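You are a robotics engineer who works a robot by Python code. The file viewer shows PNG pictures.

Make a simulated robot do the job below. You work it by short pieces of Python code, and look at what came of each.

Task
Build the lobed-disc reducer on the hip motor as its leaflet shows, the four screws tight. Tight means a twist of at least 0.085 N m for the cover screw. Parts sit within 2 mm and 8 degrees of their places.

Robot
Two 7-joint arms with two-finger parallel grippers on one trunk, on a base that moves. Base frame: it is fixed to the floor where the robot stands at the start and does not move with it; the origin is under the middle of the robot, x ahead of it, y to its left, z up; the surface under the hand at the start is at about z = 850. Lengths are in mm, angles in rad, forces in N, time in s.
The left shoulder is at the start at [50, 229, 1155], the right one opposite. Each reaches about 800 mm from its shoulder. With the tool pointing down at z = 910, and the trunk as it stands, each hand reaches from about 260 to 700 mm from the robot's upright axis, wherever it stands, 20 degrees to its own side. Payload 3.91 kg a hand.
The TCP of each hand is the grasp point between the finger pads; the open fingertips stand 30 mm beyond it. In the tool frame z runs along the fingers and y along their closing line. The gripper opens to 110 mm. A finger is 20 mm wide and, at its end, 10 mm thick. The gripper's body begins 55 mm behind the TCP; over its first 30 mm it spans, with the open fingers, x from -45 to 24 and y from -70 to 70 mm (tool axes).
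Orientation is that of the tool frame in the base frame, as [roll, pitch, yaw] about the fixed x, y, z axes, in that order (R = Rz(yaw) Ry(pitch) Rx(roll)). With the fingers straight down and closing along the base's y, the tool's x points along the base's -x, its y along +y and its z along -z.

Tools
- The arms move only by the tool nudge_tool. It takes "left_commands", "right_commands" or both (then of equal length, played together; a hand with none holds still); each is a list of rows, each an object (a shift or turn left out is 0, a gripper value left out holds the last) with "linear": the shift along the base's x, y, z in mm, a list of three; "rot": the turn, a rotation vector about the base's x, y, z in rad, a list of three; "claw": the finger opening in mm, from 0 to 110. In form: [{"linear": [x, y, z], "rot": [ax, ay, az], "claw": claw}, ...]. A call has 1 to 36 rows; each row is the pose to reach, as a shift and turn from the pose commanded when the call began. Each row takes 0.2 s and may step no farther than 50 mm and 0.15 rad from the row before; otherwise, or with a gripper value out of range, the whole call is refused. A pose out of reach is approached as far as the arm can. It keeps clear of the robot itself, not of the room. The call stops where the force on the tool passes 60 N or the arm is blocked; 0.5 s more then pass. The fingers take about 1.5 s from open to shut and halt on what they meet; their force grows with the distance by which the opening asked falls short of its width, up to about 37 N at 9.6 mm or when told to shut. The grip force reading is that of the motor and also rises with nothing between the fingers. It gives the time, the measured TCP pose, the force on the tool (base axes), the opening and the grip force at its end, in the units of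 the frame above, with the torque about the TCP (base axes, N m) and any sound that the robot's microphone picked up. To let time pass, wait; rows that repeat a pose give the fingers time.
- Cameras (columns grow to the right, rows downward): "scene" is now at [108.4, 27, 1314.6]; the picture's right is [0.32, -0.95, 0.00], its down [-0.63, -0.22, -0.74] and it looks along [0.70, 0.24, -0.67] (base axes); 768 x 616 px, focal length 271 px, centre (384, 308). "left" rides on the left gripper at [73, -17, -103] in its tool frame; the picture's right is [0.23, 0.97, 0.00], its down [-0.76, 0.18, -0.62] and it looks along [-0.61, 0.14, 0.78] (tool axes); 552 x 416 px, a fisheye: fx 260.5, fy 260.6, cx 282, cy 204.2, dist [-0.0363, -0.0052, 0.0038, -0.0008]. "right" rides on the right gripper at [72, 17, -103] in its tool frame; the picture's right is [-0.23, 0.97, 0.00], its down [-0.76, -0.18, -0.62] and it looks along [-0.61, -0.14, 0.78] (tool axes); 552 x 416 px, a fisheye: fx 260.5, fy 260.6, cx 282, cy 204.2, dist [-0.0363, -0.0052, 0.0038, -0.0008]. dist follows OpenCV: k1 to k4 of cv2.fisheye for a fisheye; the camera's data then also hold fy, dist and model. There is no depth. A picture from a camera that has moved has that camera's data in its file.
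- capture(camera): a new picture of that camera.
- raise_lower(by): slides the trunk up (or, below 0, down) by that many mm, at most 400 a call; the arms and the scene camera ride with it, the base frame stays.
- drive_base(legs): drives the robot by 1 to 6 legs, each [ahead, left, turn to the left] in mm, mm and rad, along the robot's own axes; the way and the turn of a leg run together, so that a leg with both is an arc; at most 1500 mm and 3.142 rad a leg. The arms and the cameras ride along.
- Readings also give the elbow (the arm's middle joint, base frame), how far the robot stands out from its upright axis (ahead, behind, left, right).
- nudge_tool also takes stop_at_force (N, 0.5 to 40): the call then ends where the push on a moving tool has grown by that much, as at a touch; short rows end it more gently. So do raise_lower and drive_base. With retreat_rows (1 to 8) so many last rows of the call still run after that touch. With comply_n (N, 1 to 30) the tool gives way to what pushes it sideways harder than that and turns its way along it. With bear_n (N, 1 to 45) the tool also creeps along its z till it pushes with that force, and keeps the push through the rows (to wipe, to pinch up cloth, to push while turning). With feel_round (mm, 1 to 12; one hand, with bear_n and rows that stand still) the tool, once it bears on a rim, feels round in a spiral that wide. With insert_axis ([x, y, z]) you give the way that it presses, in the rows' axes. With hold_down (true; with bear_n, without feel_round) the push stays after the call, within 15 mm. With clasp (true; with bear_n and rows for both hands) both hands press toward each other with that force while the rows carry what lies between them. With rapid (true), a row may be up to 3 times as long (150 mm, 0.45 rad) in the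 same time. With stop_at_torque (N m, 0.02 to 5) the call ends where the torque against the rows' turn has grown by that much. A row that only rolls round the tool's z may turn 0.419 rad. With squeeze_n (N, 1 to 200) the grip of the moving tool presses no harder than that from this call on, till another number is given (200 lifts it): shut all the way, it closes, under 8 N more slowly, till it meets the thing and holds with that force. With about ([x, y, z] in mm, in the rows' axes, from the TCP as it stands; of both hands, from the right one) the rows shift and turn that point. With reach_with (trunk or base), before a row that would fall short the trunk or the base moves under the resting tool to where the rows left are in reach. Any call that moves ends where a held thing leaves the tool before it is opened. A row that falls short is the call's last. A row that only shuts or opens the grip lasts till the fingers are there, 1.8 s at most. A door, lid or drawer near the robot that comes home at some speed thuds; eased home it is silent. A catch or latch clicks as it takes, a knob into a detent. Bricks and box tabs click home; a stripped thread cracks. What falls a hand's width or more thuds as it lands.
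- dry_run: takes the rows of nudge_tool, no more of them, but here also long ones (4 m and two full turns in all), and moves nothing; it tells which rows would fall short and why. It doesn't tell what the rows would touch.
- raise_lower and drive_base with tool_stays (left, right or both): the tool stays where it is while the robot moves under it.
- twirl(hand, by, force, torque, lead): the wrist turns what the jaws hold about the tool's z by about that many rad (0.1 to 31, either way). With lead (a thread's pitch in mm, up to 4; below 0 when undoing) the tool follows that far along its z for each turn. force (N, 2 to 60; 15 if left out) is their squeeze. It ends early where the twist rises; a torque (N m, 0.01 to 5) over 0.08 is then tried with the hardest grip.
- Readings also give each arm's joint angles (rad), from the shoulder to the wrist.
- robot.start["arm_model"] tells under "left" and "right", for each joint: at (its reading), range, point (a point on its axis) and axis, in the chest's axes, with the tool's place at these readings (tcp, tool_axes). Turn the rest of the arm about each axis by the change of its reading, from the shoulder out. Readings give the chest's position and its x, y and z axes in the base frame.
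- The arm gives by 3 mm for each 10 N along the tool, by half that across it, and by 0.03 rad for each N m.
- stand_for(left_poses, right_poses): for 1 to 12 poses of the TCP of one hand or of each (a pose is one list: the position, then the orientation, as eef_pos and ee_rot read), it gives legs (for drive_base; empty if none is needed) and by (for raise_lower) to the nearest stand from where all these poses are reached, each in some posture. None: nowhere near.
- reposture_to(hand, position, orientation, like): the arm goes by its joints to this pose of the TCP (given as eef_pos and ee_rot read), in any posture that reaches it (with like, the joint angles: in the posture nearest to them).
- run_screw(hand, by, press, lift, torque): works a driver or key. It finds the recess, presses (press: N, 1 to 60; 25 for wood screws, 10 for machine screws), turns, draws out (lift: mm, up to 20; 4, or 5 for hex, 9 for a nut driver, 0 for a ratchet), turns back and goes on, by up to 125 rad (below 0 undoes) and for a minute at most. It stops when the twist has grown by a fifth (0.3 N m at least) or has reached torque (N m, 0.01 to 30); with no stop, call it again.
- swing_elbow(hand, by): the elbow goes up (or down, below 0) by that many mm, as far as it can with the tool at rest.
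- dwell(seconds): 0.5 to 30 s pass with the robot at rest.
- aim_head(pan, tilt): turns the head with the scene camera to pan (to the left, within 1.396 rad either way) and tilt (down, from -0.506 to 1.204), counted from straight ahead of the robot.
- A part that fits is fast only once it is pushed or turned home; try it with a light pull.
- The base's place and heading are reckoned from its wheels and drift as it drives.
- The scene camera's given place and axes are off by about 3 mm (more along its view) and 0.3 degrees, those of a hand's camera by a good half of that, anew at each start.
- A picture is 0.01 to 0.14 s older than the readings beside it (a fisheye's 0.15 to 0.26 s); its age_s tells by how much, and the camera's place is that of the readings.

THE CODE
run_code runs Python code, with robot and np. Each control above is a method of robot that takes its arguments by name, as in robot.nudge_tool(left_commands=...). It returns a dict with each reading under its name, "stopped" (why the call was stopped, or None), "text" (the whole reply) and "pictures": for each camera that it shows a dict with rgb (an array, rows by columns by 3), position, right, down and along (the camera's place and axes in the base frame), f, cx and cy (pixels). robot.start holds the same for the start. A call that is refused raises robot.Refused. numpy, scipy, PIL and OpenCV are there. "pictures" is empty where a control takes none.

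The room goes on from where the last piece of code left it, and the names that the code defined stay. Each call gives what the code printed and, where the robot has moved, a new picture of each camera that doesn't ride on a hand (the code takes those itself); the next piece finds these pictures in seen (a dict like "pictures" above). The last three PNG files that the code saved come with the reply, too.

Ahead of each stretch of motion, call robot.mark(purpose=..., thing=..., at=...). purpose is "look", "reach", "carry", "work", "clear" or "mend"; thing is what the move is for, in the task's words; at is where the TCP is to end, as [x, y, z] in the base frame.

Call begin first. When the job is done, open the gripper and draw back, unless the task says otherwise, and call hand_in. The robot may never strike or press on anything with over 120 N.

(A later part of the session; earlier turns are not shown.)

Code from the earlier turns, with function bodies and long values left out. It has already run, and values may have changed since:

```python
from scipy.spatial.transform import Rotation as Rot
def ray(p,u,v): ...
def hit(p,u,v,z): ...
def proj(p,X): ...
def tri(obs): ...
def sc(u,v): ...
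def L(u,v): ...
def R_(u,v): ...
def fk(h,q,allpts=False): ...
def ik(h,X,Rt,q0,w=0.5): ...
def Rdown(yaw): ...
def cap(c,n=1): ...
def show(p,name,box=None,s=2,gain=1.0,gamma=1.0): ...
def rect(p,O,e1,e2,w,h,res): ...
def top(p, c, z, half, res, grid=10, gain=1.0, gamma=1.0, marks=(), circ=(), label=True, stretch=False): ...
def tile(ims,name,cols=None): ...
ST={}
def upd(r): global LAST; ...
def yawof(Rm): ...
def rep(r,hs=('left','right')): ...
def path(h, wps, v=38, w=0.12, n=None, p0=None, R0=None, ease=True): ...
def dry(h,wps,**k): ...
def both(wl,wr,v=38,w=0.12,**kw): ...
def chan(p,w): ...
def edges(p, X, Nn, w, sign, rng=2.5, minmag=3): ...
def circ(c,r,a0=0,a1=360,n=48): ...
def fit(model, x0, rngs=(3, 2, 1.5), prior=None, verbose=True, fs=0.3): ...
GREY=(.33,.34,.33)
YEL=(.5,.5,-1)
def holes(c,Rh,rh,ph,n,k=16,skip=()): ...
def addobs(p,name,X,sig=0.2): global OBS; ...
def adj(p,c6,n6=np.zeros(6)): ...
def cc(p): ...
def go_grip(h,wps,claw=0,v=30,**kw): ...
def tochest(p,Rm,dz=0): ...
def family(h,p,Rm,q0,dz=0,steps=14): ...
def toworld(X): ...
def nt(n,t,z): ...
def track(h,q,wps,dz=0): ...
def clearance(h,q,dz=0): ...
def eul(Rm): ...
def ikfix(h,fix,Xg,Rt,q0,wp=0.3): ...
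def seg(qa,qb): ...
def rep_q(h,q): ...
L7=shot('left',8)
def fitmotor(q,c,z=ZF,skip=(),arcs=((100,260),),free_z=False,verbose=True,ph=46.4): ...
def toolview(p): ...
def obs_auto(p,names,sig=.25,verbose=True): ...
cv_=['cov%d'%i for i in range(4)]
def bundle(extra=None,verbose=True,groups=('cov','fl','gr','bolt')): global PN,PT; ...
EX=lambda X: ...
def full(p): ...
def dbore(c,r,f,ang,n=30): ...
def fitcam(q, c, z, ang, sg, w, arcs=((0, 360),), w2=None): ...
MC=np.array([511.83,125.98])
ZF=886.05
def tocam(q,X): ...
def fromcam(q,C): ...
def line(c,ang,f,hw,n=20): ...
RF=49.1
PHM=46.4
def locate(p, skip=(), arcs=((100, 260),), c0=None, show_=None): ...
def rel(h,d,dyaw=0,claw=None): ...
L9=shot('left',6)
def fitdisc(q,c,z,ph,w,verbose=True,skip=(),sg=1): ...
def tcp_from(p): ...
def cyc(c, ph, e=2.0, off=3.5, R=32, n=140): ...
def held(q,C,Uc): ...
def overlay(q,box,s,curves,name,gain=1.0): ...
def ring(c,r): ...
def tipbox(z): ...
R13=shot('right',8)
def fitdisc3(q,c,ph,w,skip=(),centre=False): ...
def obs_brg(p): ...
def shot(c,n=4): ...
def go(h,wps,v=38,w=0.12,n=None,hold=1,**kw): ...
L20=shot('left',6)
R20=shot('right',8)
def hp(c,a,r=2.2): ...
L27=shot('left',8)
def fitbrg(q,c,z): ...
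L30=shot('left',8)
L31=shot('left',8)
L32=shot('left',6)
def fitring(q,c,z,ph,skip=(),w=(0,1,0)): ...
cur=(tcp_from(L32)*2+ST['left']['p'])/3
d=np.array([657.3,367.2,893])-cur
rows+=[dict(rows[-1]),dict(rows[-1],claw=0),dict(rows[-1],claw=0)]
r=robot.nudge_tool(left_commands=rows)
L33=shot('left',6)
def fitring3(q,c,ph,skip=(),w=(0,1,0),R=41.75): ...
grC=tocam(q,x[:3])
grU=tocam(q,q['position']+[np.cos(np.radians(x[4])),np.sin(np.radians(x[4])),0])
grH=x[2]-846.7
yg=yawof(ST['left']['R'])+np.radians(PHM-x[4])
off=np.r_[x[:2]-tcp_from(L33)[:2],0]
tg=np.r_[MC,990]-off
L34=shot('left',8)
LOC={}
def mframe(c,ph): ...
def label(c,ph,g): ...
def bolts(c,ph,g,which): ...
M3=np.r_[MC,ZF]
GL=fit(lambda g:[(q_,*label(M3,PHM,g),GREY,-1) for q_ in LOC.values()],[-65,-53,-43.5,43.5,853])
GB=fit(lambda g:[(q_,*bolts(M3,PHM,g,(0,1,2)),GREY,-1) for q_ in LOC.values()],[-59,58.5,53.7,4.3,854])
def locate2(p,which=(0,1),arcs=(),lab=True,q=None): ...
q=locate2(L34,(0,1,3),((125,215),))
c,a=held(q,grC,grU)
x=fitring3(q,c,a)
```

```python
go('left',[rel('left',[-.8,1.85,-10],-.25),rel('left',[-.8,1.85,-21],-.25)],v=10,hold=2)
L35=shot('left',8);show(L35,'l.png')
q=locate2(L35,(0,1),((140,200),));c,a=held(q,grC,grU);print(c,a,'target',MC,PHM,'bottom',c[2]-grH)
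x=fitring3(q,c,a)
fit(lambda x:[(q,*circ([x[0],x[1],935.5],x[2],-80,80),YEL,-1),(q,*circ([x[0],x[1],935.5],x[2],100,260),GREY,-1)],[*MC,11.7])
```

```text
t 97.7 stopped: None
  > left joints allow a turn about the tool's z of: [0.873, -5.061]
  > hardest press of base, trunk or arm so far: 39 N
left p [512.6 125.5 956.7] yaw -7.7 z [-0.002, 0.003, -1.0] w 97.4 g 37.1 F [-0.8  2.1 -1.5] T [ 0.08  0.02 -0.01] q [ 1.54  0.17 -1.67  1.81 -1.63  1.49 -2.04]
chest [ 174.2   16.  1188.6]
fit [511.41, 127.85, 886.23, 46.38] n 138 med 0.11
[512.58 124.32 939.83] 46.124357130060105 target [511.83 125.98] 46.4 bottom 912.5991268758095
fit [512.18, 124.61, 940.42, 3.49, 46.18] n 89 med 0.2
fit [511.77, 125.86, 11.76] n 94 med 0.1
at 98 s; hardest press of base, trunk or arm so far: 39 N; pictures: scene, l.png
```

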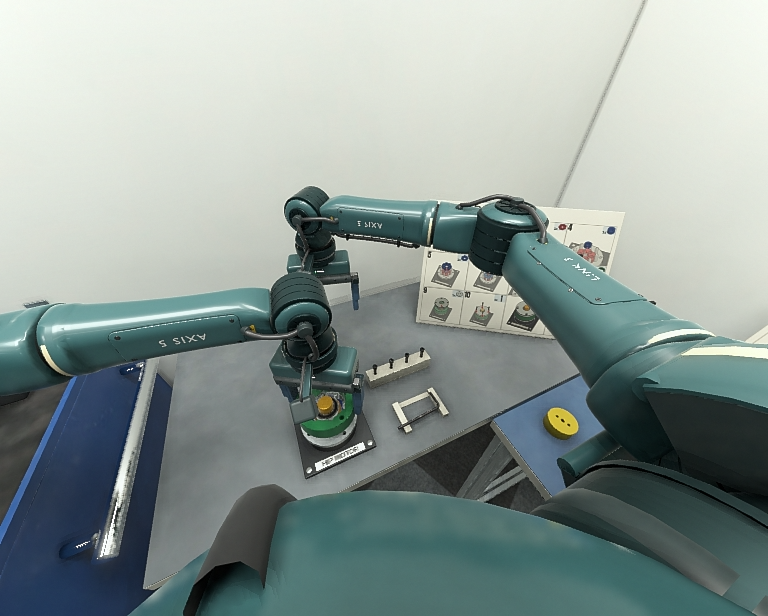

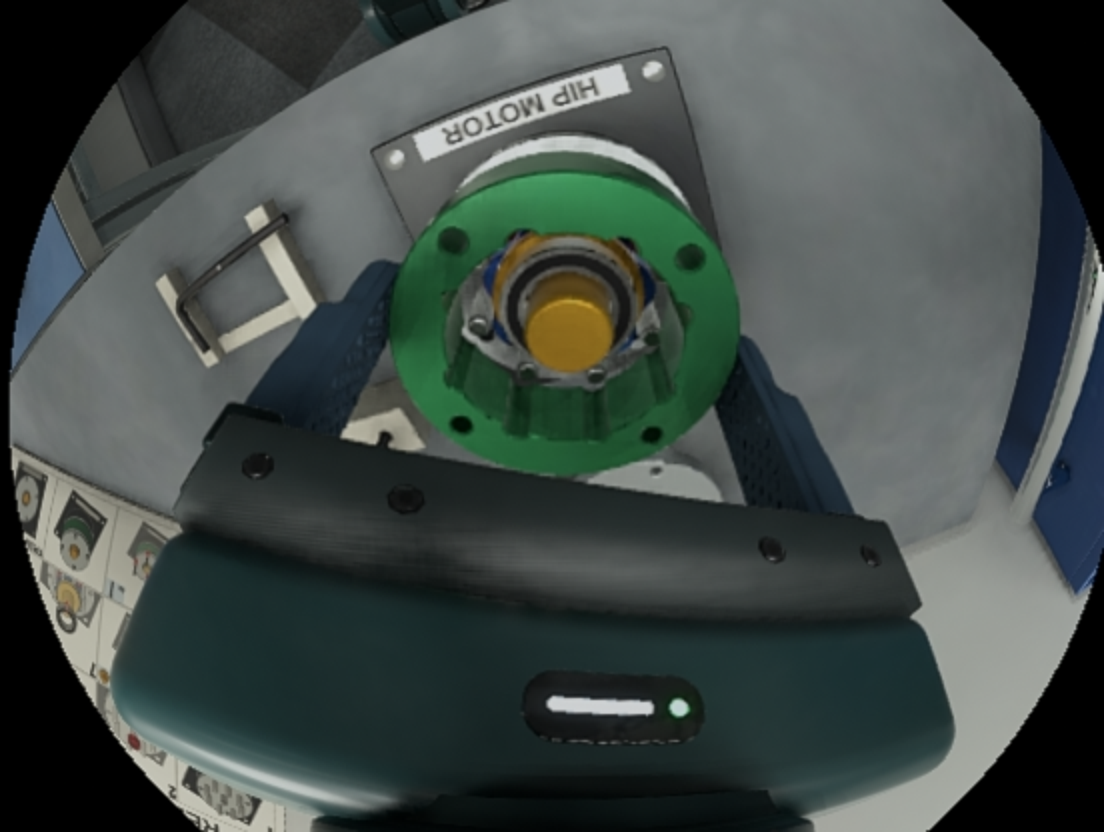

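```python
robot.mark(purpose='work',thing='green ring over the pins',at=[512,127,930])
rows=[dict(linear=[-.55,1.45,-z],rot=[0,0,.004]) for z in (-.3,.5,2,3.5,5,8,11,14,17,20,23,25,27,29,31)]
r=robot.nudge_tool(left_commands=rows,stop_at_force=9);rep(r,('left',))
L36=shot('left',8);show(L36,'l.png')
q=locate2(L36,(0,1));c,a=held(q,grC,grU);print(c,a,'target',MC,PHM,'bottom',c[2]-grH)
x=fitring3(q,c,a)
```

```text
t 101.4 stopped: stopped in row 15 (left hand): the force on the tool changed by as much as was asked; the commanded pose now lies on the row's line, as far along as the tool got
  > left joints allow a turn about the tool's z of: [0.873, -5.236]
  > hardest press of base, trunk or arm so far: 39 N
  > stopped in row 15 (left hand): the force on the tool changed by as much as was asked; the commanded pose now lies on the row's line, as far along as the tool got
left p [512.6 127.7 933.3] yaw -7.4 z [-0.003, -0.0, -1.0] w 97.4 g 36.9 F [-0.5 -0.3 -1.8] T [ 0.02 -0.03 -0.03] q [ 1.49  0.17 -1.71  1.8  -1.68  1.45 -2.04]
chest [ 173.2   16.3 1186.9]
fit [512.35, 127.88, 886.42, 46.43] n 100 med 0.1
[511.68 126.01 913.93] 46.55298443952062 target [511.83 125.98] 46.4 bottom 886.6994732392512
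fit [511.3, 126.27, 914.92, 3.71, 46.67] n 92 med 0.29
at 101 s; hardest press of base, trunk or arm so far: 39 N; pictures: scene, l.png
```

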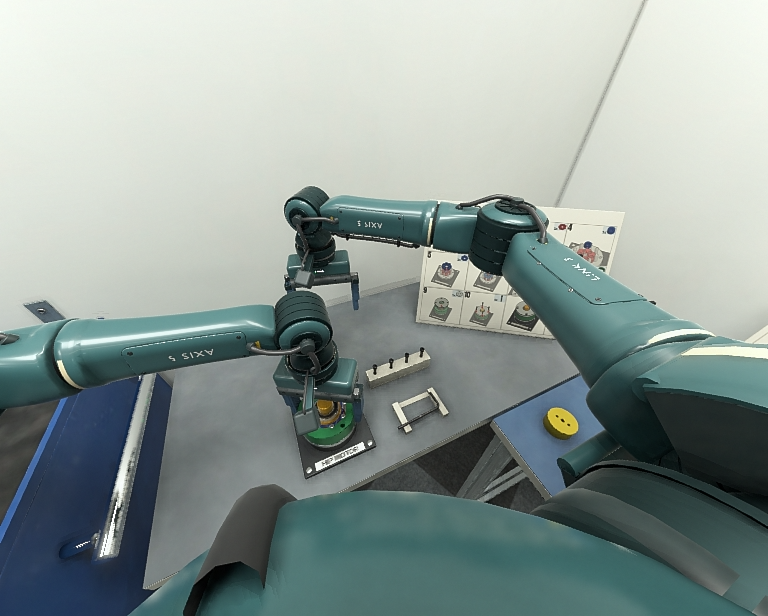

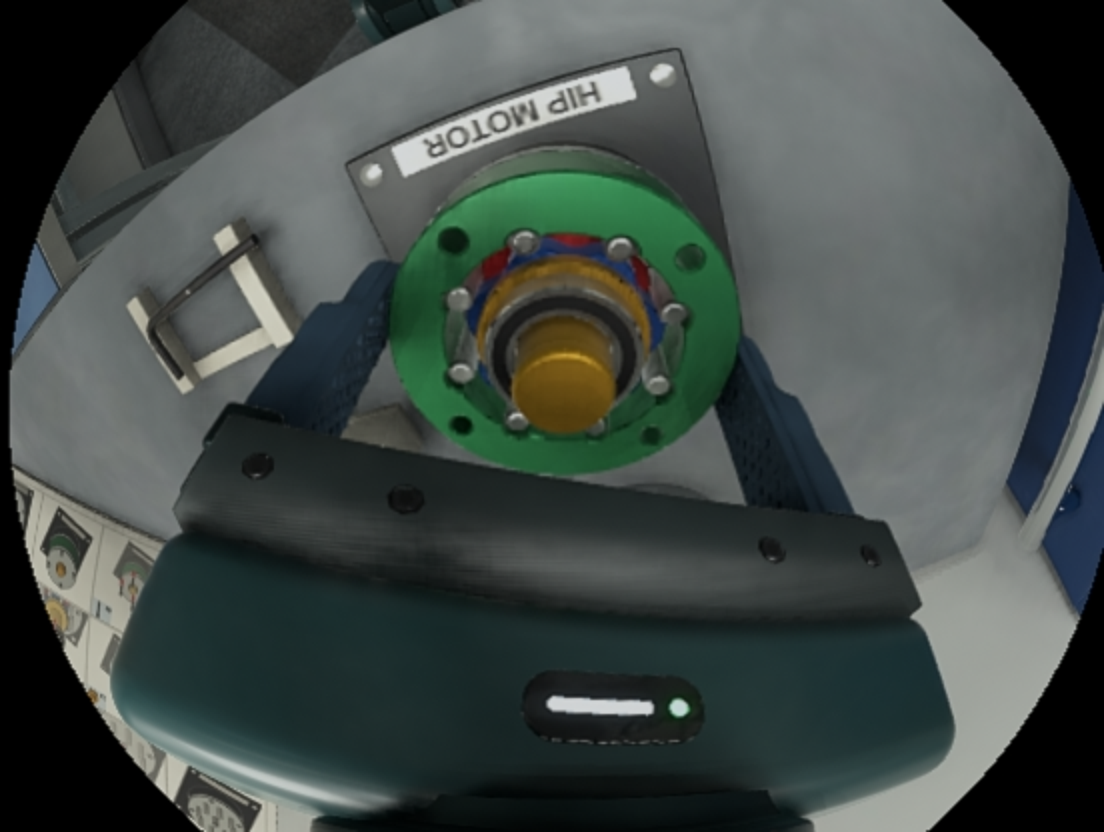

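```python
CC=np.mean([PT[n] for n in cv_],0);print(CC)
robot.mark(purpose='clear',thing='green ring; right hand reaches for the cover',at=[540,335,975])
ll=[dict(claw=108),dict(linear=[0,0,8],claw=108)]+[x for x in path('left',[(ST['left']['p']+[0,1,45],None,108),([520,220,995],Rdown(np.radians(-4)),108),([535,335,975],Rdown(np.radians(0)),108)]) if x['linear'][2]>8 or abs(x['linear'][1])>10]
yc=np.radians(-15)
rr=[dict(linear=[0,0,0])]*5+path('right',[([684,183,950],Rdown(yc),110),([678.5,189.8,915],Rdown(yc),110)],v=25)
rr+=[rr[-1]]*2
rr=rr+[rr[-1]]*(len(ll)-len(rr));ll=ll+[ll[-1]]*(len(rr)-len(ll))
print(robot.dry_run(left_commands=ll,right_commands=rr)['text'])
r=robot.nudge_tool(left_commands=ll,right_commands=rr);rep(r);print('clear',clearance('left',ST['left']['q']))
R22=shot('right',6);L37=shot('left',6);show(R22,'r.png');show(L37,'l.png');q=cc(R22);print(tcp_from(R22))
x=fitring3(q,(*CC[:2],857.8),2.2,w=GREY)
x=fit(lambda x:[(q,*circ([x[0],x[1],857.8],x[2]),GREY,-1),(q,*circ([x[0],x[1],857.8],x[3]),GREY,1)],[*CC[:2],49,15],rngs=(4,2,1.5))
```

```text
[678.51 190.69 857.9 ]
every row is in reach
t 104.6 stopped: None
  > left joints allow a turn about the tool's z of: [0.524, -5.411]
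  > right joints allow a turn about the tool's z of: [4.538, -1.396]
  > hardest press of base, trunk or arm so far: 39 N
left p [533.1 336.5 973.3] yaw -0.3 z [0.002, -0.003, -1.0] w 108.5 g 0.0 F [ 0.3 -0.2 -0.2] T [0.   0.01 0.  ] q [ 1.55  0.67 -1.62  1.77 -1.6   1.51 -2.46]
right p [679.6 190.7 914.3] yaw -14.9 z [0.002, 0.001, -1.0] w 109.6 g 0.1 F [-0.6  0.3 -0.3] T [-0.03  0.01  0.04] q [ 1.41  0.24 -1.6   1.23 -1.7   1.46 -1.47]
chest [ 173.1   16.5 1187. ]
clear 64.9980791956616
[678.71 191.14 915.82]
fit [678.38, 191.93, 859.72, 3.5, 2.27] n 96 med 0.1
fit [679.2, 191.61, 49.63, 16.24] n 96 med 0.11
at 105 s; hardest press of base, trunk or arm so far: 39 N; pictures: scene, r.png, l.png
```

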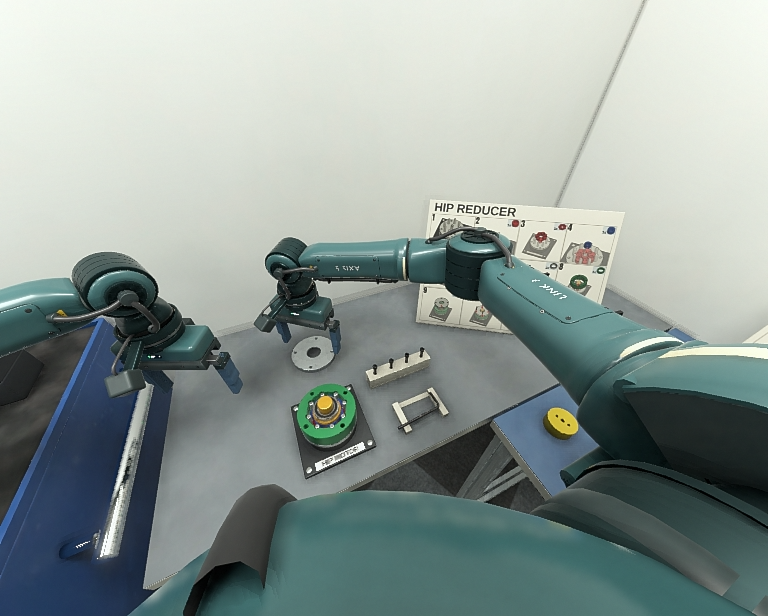

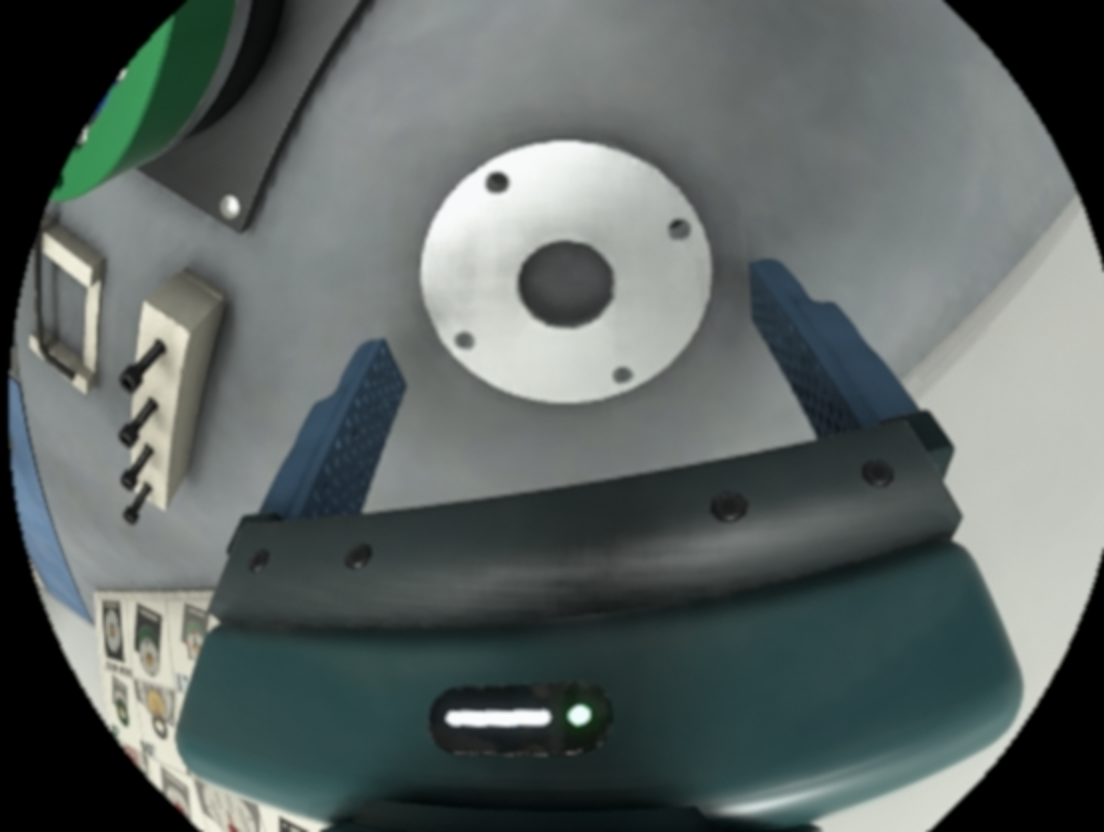

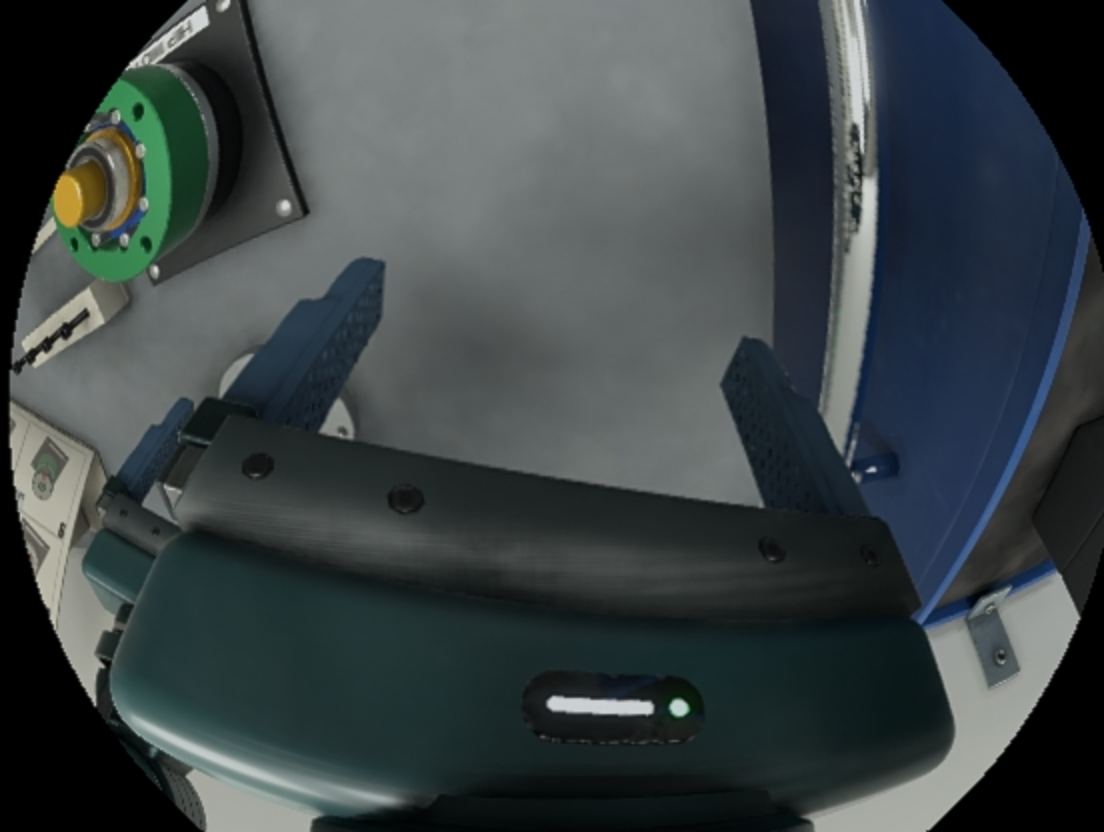

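```python
cur=(tcp_from(R22)*2+ST['right']['p'])/3;d=np.array([678.6,191.6,884.6])-cur
robot.mark(purpose='reach',thing='cover',at=[678.6,191.6,884.6])
rows=path('right',[(ST['right']['p']+d,Rdown(yc),110)],v=15);rows+=[dict(rows[-1]),dict(rows[-1],claw=0),dict(rows[-1],claw=0)]
r=robot.nudge_tool(right_commands=rows,squeeze_n=200);rep(r,('right',))
R23=shot('right',6);q=cc(R23);print(tcp_from(R23));show(R23,'r0.png')
def fitcov(q,c,ph,verbose=True,rim=(-100,100)):
    return fit(lambda x:[(q,*holes(x[:3],41.75,x[3],x[4],4,k=24),GREY,1)],[*c,3.4,ph],rngs=(4,2,1.5,1.5),verbose=verbose)
x=fitcov(q,(678.6,191.6,858.5),2.2)
cvC=tocam(q,x[:3]);cvU=tocam(q,q['position']+[np.cos(np.radians(x[4])),np.sin(np.radians(x[4])),0]);cvH=x[2]-846.7
assert 95<ST['right']['w']<101
dy=np.radians(PHM-x[4]);yv=yawof(ST['right']['R'])+dy;off=Rot.from_euler('z',dy).apply(np.r_[x[:2]-tcp_from(R23)[:2],0]);tg=np.r_[MC,982]-off
robot.mark(purpose='carry',thing='cover',at=tg.tolist())
go('right',[(ST['right']['p']+[-8,-4,62],Rdown(yc+.1),None),([590,150,995],Rdown(yc+dy*.7),None),(tg+[12,4,12],Rdown(yv),None),(tg,Rdown(yv),None)],v=30,hold=2)
R24=shot('right',8);show(R24,'r.png')
q=locate2(R24,(0,1));c,a=held(q,cvC,cvU);print(c,a,'target',MC,PHM,'bottom',c[2]-cvH)
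x=fitcov(q,c,a)
```

```text
t 106.8 stopped: None
  > right joints allow a turn about the tool's z of: [4.538, -1.396]
  > hardest press of base, trunk or arm so far: 39 N
right p [678.3 190.8 884.5] yaw -15.1 z [-0.003, 0.003, -1.0] w 97.6 g 37.0 F [-0.3 -0.5  0.1] T [ 0.05 -0.02  0.01] q [ 1.36  0.23 -1.62  1.18 -1.72  1.41 -1.49]
chest [ 173.2   16.3 1187. ]
[678.47 191.13 884.19]
fit [678.9, 191.02, 858.25, 3.64, 2.53] n 96 med 0.19
t 109.5 stopped: None
  > right joints allow a turn about the tool's z of: [4.712, -1.222]
  > hardest press of base, trunk or arm so far: 39 N
right p [511.4 125.5 981.6] yaw 28.8 z [0.006, 0.001, -1.0] w 97.6 g 37.2 F [-0.2  0.3 -2.2] T [-0.04  0.03  0.01] q [ 1.51  0.42 -1.56  2.02 -1.64  1.58 -1.62]
chest [ 173.3   16.5 1187. ]
fit [511.46, 126.55, 885.87, 46.47] n 87 med 0.2
[512.29 123.9  955.93] 46.276989523633674 target [511.83 125.98] 46.4 bottom 944.3773889596921
fit [511.91, 123.9, 956.36, 3.58, 46.41] n 96 med 0.22
at 110 s; hardest press of base, trunk or arm so far: 39 N; pictures: scene, r0.png, r.png
```

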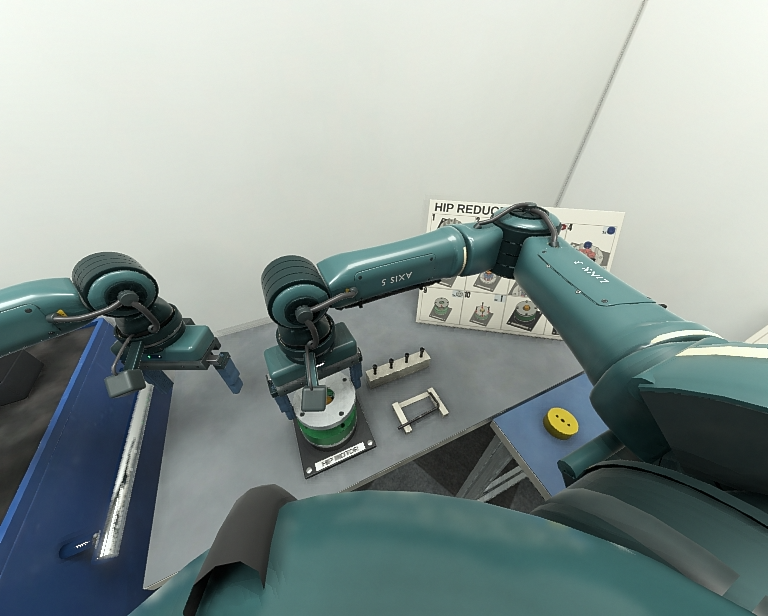

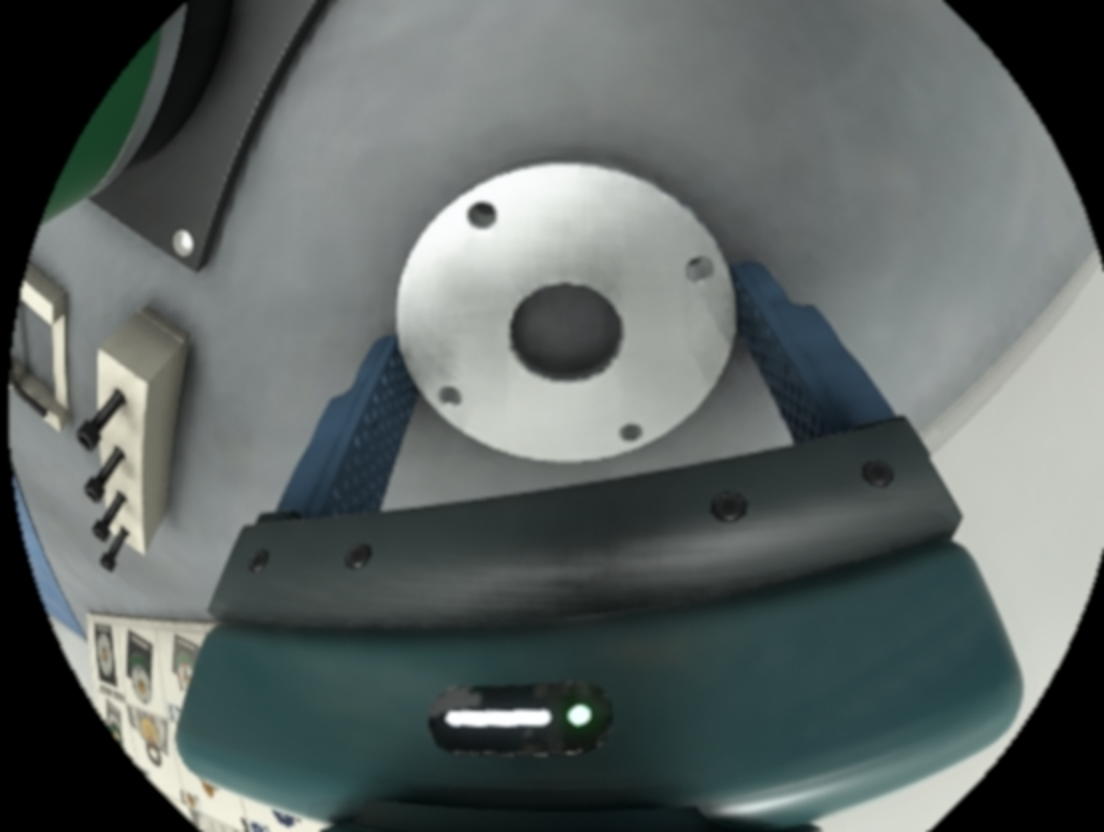

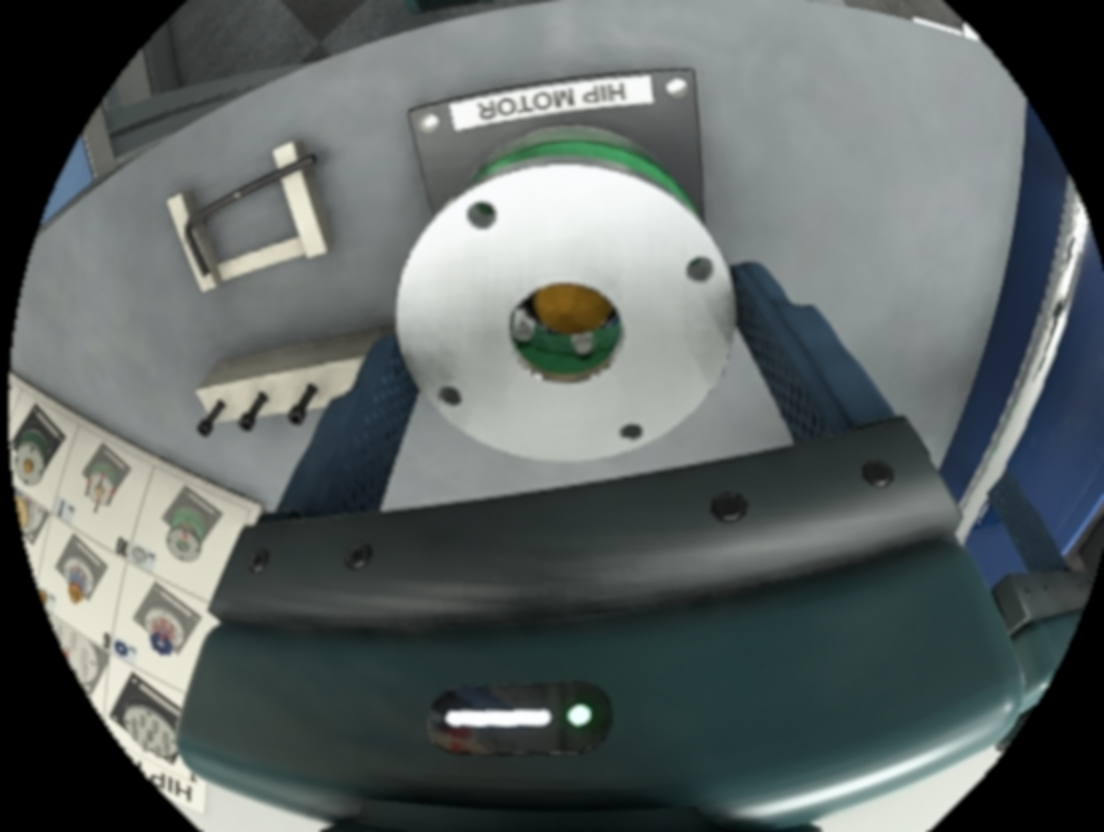

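```python
go('right',[rel('right',[-.3,2.1,-10],.05),rel('right',[-.3,2.1,-22],.05)],v=10,hold=2)
R25=shot('right',8);show(R25,'r.png')
q=locate2(R25,(0,1));c,a=held(q,cvC,cvU);print(c,a,'target',MC,PHM,'bottom',c[2]-cvH)
x=fitcov(q,c,a)
xx=fit(lambda x:[(q,*circ([x[0],x[1],c[2]],x[2],-60,120),GREY,-1),(q,*circ([x[0],x[1],c[2]],x[3],100,260),GREY,1)],[*c[:2],49,16],rngs=(3,2,1.5),prior=lambda y:np.array([(y[2]-49.2)*3,(y[3]-16)*3]))
xb_=fit(lambda x:[(q,*circ([x[0],x[1],935.5],x[2],-60,110),YEL,-1),(q,*circ([x[0],x[1],935.5],x[2],130,280),YEL,-1)],[*MC,11.7])
top(q,MC,935.5,24,16,grid=2,circ=[(*MC,12),(*MC,16)]).save('a.png')
```

```text
t 110.8 stopped: None
  > right joints allow a turn about the tool's z of: [4.712, -1.222]
  > hardest press of base, trunk or arm so far: 39 N
right p [512.3 128.6 959.7] yaw 28.8 z [0.006, 0.001, -1.0] w 97.6 g 37.2 F [-0.3  0.7 -2.3] T [-0.03  0.01 -0.02] q [ 1.47  0.41 -1.59  2.01 -1.69  1.55 -1.63]
chest [ 173.3   16.4 1187. ]
fit [512.93, 128.06, 887.48, 46.46] n 92 med 0.18
[512.11 126.29 933.59] 46.35547377215529 target [511.83 125.98] 46.4 bottom 922.038959489934
fit [511.64, 126.27, 934.28, 3.55, 46.41] n 96 med 0.2
fit [511.97, 126.17, 49.42, 16.4] n 94 med 0.11
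fit [511.57, 126.26, 12.14] n 96 med 0.1
at 111 s; hardest press of base, trunk or arm so far: 39 N; pictures: scene, r.png, a.png
```

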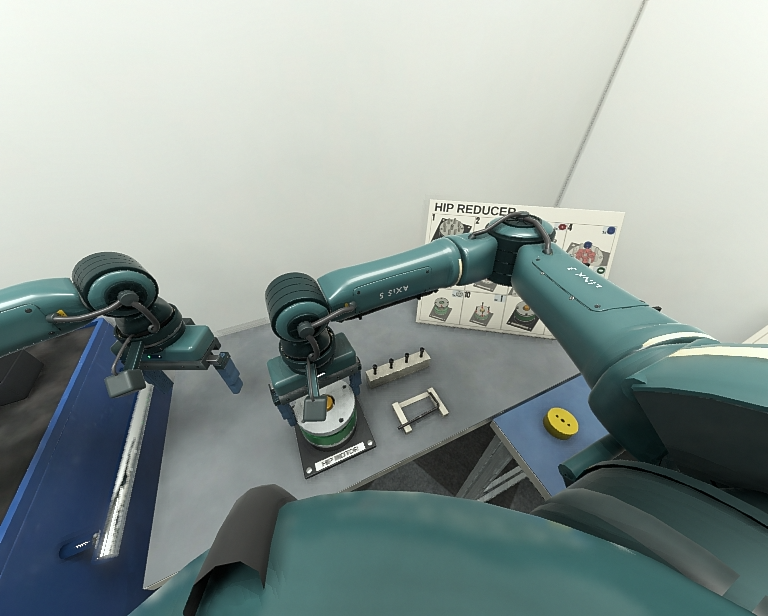

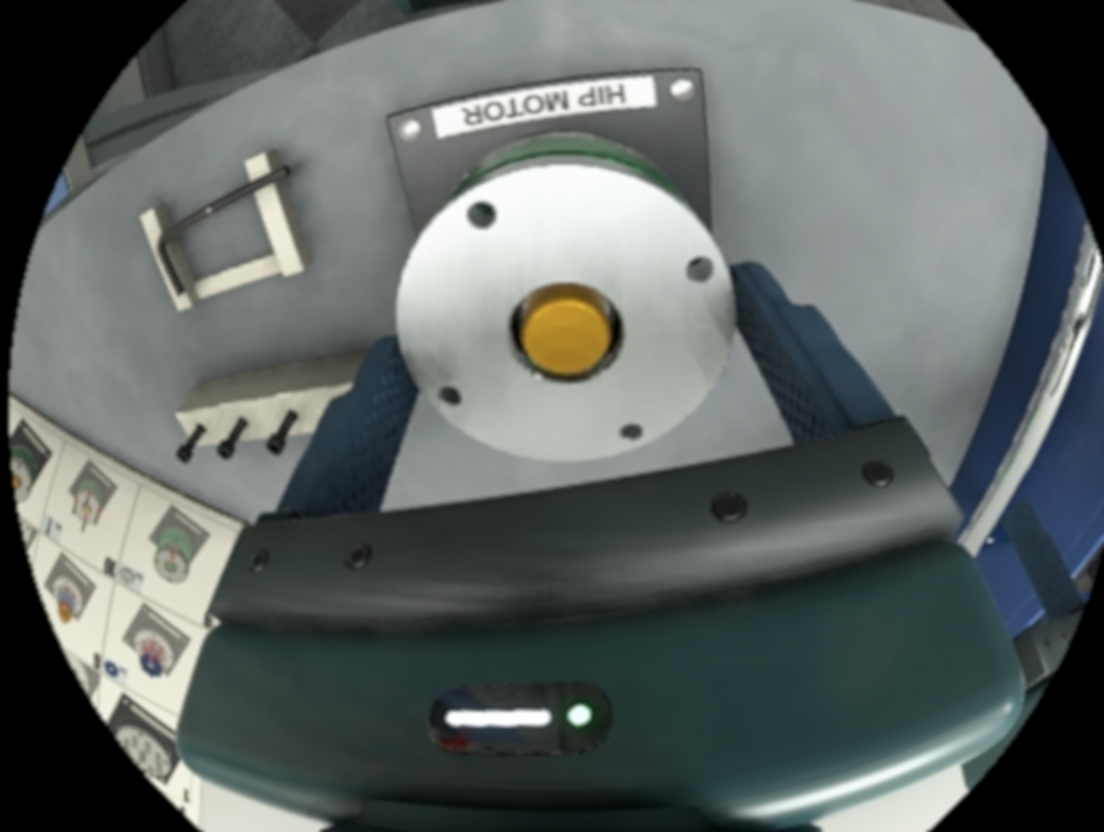

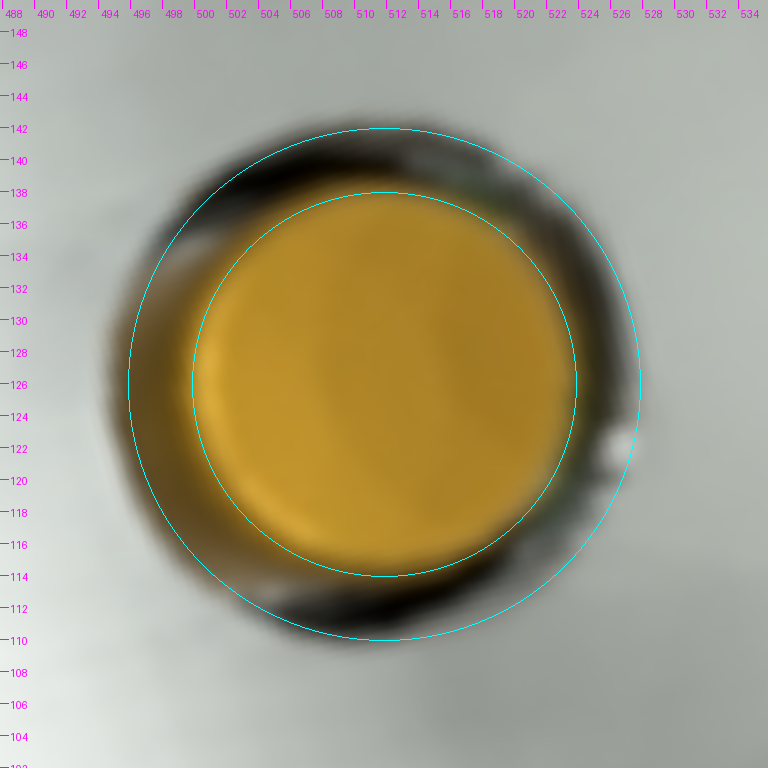

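```python
robot.mark(purpose='work',thing='cover onto the ring',at=[512.3,128.5,951.5])
rows=[dict(linear=[.1,-.15,-z],rot=[0,.006,0]) for z in (1,2,3,4.5,6,7.5,9,10.5,12,13.5)]
r=robot.nudge_tool(right_commands=rows,stop_at_force=10);rep(r,('right',))
R26=shot('right',8);show(R26,'r.png')
q=locate2(R26,(0,1));c,a=held(q,cvC,cvU);print(c,a,'target',MC,PHM,'bottom',c[2]-cvH)
x=fitcov(q,c,a)
L38=shot('left',6);show(L38,'l.png',(10,10,170,160),6)
```

```text
t 113.5 stopped: stopped in row 10 (right hand): the force on the tool changed by as much as was asked; the commanded pose now lies on the row's line, as far along as the tool got
  > right joints allow a turn about the tool's z of: [4.712, -1.222]
  > hardest press of base, trunk or arm so far: 39 N
  > stopped in row 10 (right hand): the force on the tool changed by as much as was asked; the commanded pose now lies on the row's line, as far along as the tool got
right p [512.3 127.3 952. ] yaw 28.9 z [-0.003, 0.002, -1.0] w 97.6 g 37.3 F [-0.6  0.5 -0.3] T [-0.1  -0.06 -0.01] q [ 1.45  0.41 -1.61  2.   -1.7   1.54 -1.64]
chest [ 173.1   16.4 1186.9]
fit [512.24, 127.28, 887.35, 46.33] n 95 med 0.12
[512.39 126.85 925.47] 46.38722362687225 target [511.83 125.98] 46.4 bottom 913.9184927374396
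fit [512.2, 126.79, 925.74, 3.56, 46.4] n 96 med 0.2
at 113 s; hardest press of base, trunk or arm so far: 39 N; pictures: scene, r.png, l.png
```

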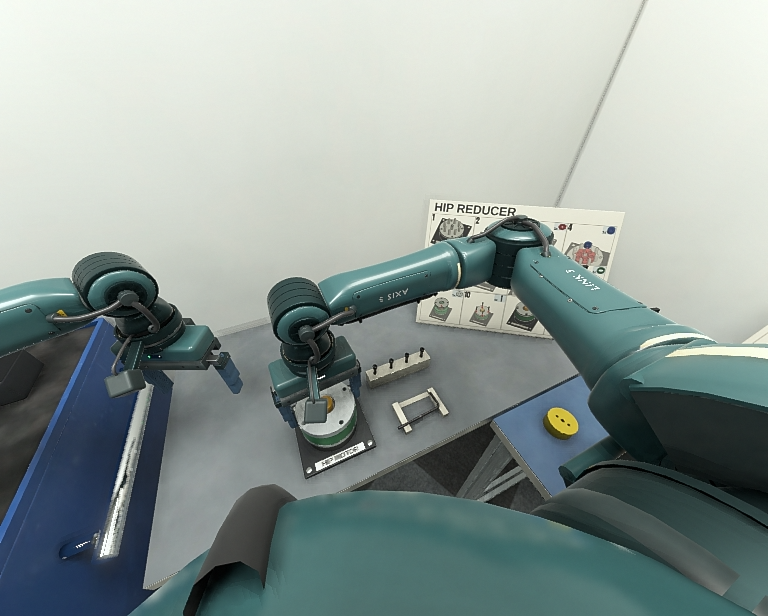

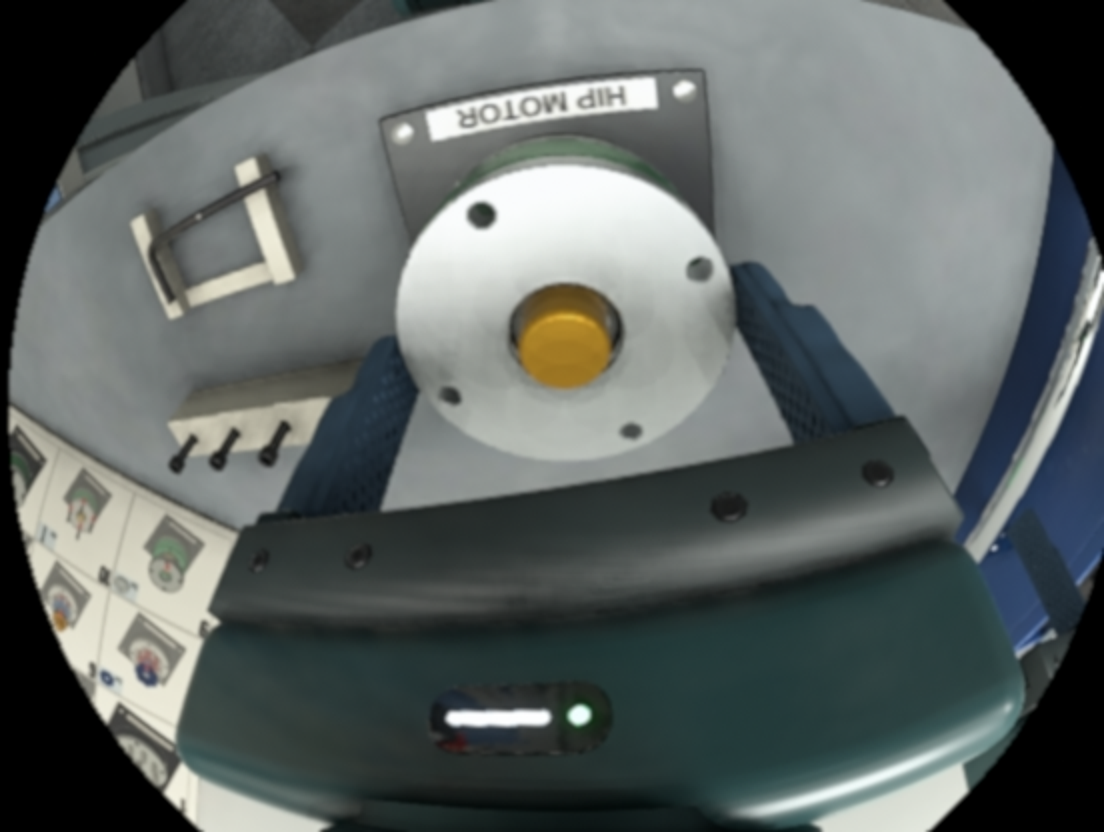

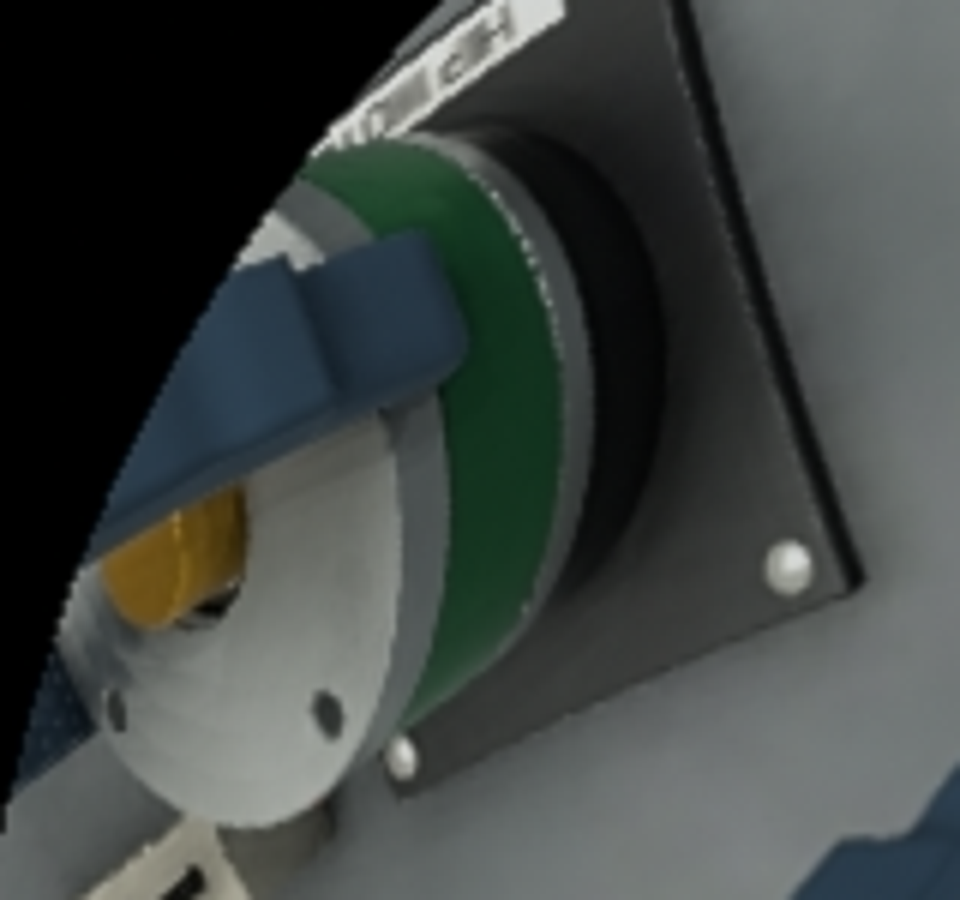

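```python
xb_=fit(lambda x:[(q,*circ([x[0],x[1],935.5],x[2],-60,110),YEL,-1),(q,*circ([x[0],x[1],935.5],x[2],130,280),YEL,-1)],[*MC,11.7])
print('tilt of camera',(q['position']))
qL=locate2(L38,(0,2,3),lab=False,arcs=((50,150),))
xs=fit(lambda x:[(qL,*circ([x[0],x[1],925.6],49.2,-30,85),GREY,0)],[*MC],rngs=(2,1.5))
xs=fit(lambda x:[(qL,*holes([x[0],x[1],925.6],41.75,x[2],46.4,4,k=24,skip=(1,2)),GREY,1)],[*MC,3.4],rngs=(2,1.5))
qL7=locate2(L37,(0,2,3),lab=False,arcs=((50,150),))
xs=fit(lambda x:[(qL7,*holes([x[0],x[1],914],41.75,x[2],x[3],4,k=24,skip=(2,)),(0,1,0),1)],[*MC,3.4,46.4],rngs=(2,1.5))
overlay(qL,(10,10,170,160),7,[(ring([*MC,z],49.1),(0,255,255)) for z in (ZF,914,925.6)]+[(ring([MC[0]+41.75*np.cos(np.radians(PHM+90*i)),MC[1]+41.75*np.sin(np.radians(PHM+90*i)),925.6],3.5),(255,0,255)) for i in range(4)],'a.png',1.2)
overlay(q,(185,50,385,250),6,[(ring([*MC,z],49.1),(0,255,255)) for z in (ZF,914,925.6)]+[(ring([*MC,935.5],12),(0,255,0))]+[(ring([MC[0]+41.75*np.cos(np.radians(PHM+90*i)),MC[1]+41.75*np.sin(np.radians(PHM+90*i)),925.6],3.5),(255,0,255)) for i in range(4)],'b.png',1.)
```

```text
fit [511.5, 126.26, 12.03] n 96 med 0.11
tilt of camera [ 440.94  106.39 1052.86]
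fit [511.45, 126.71, 886.71, 46.35] n 73 med 0.29
fit [512.17, 125.5] n 48 med 0.11
fit [512.5, 125.41, 3.41] n 48 med 0.19
fit [511.36, 127.46, 886.42, 46.46] n 69 med 0.22
fit [511.87, 125.26, 3.68, 46.59] n 72 med 0.17
at 113 s; hardest press of base, trunk or arm so far: 39 N; pictures: a.png, b.png
```

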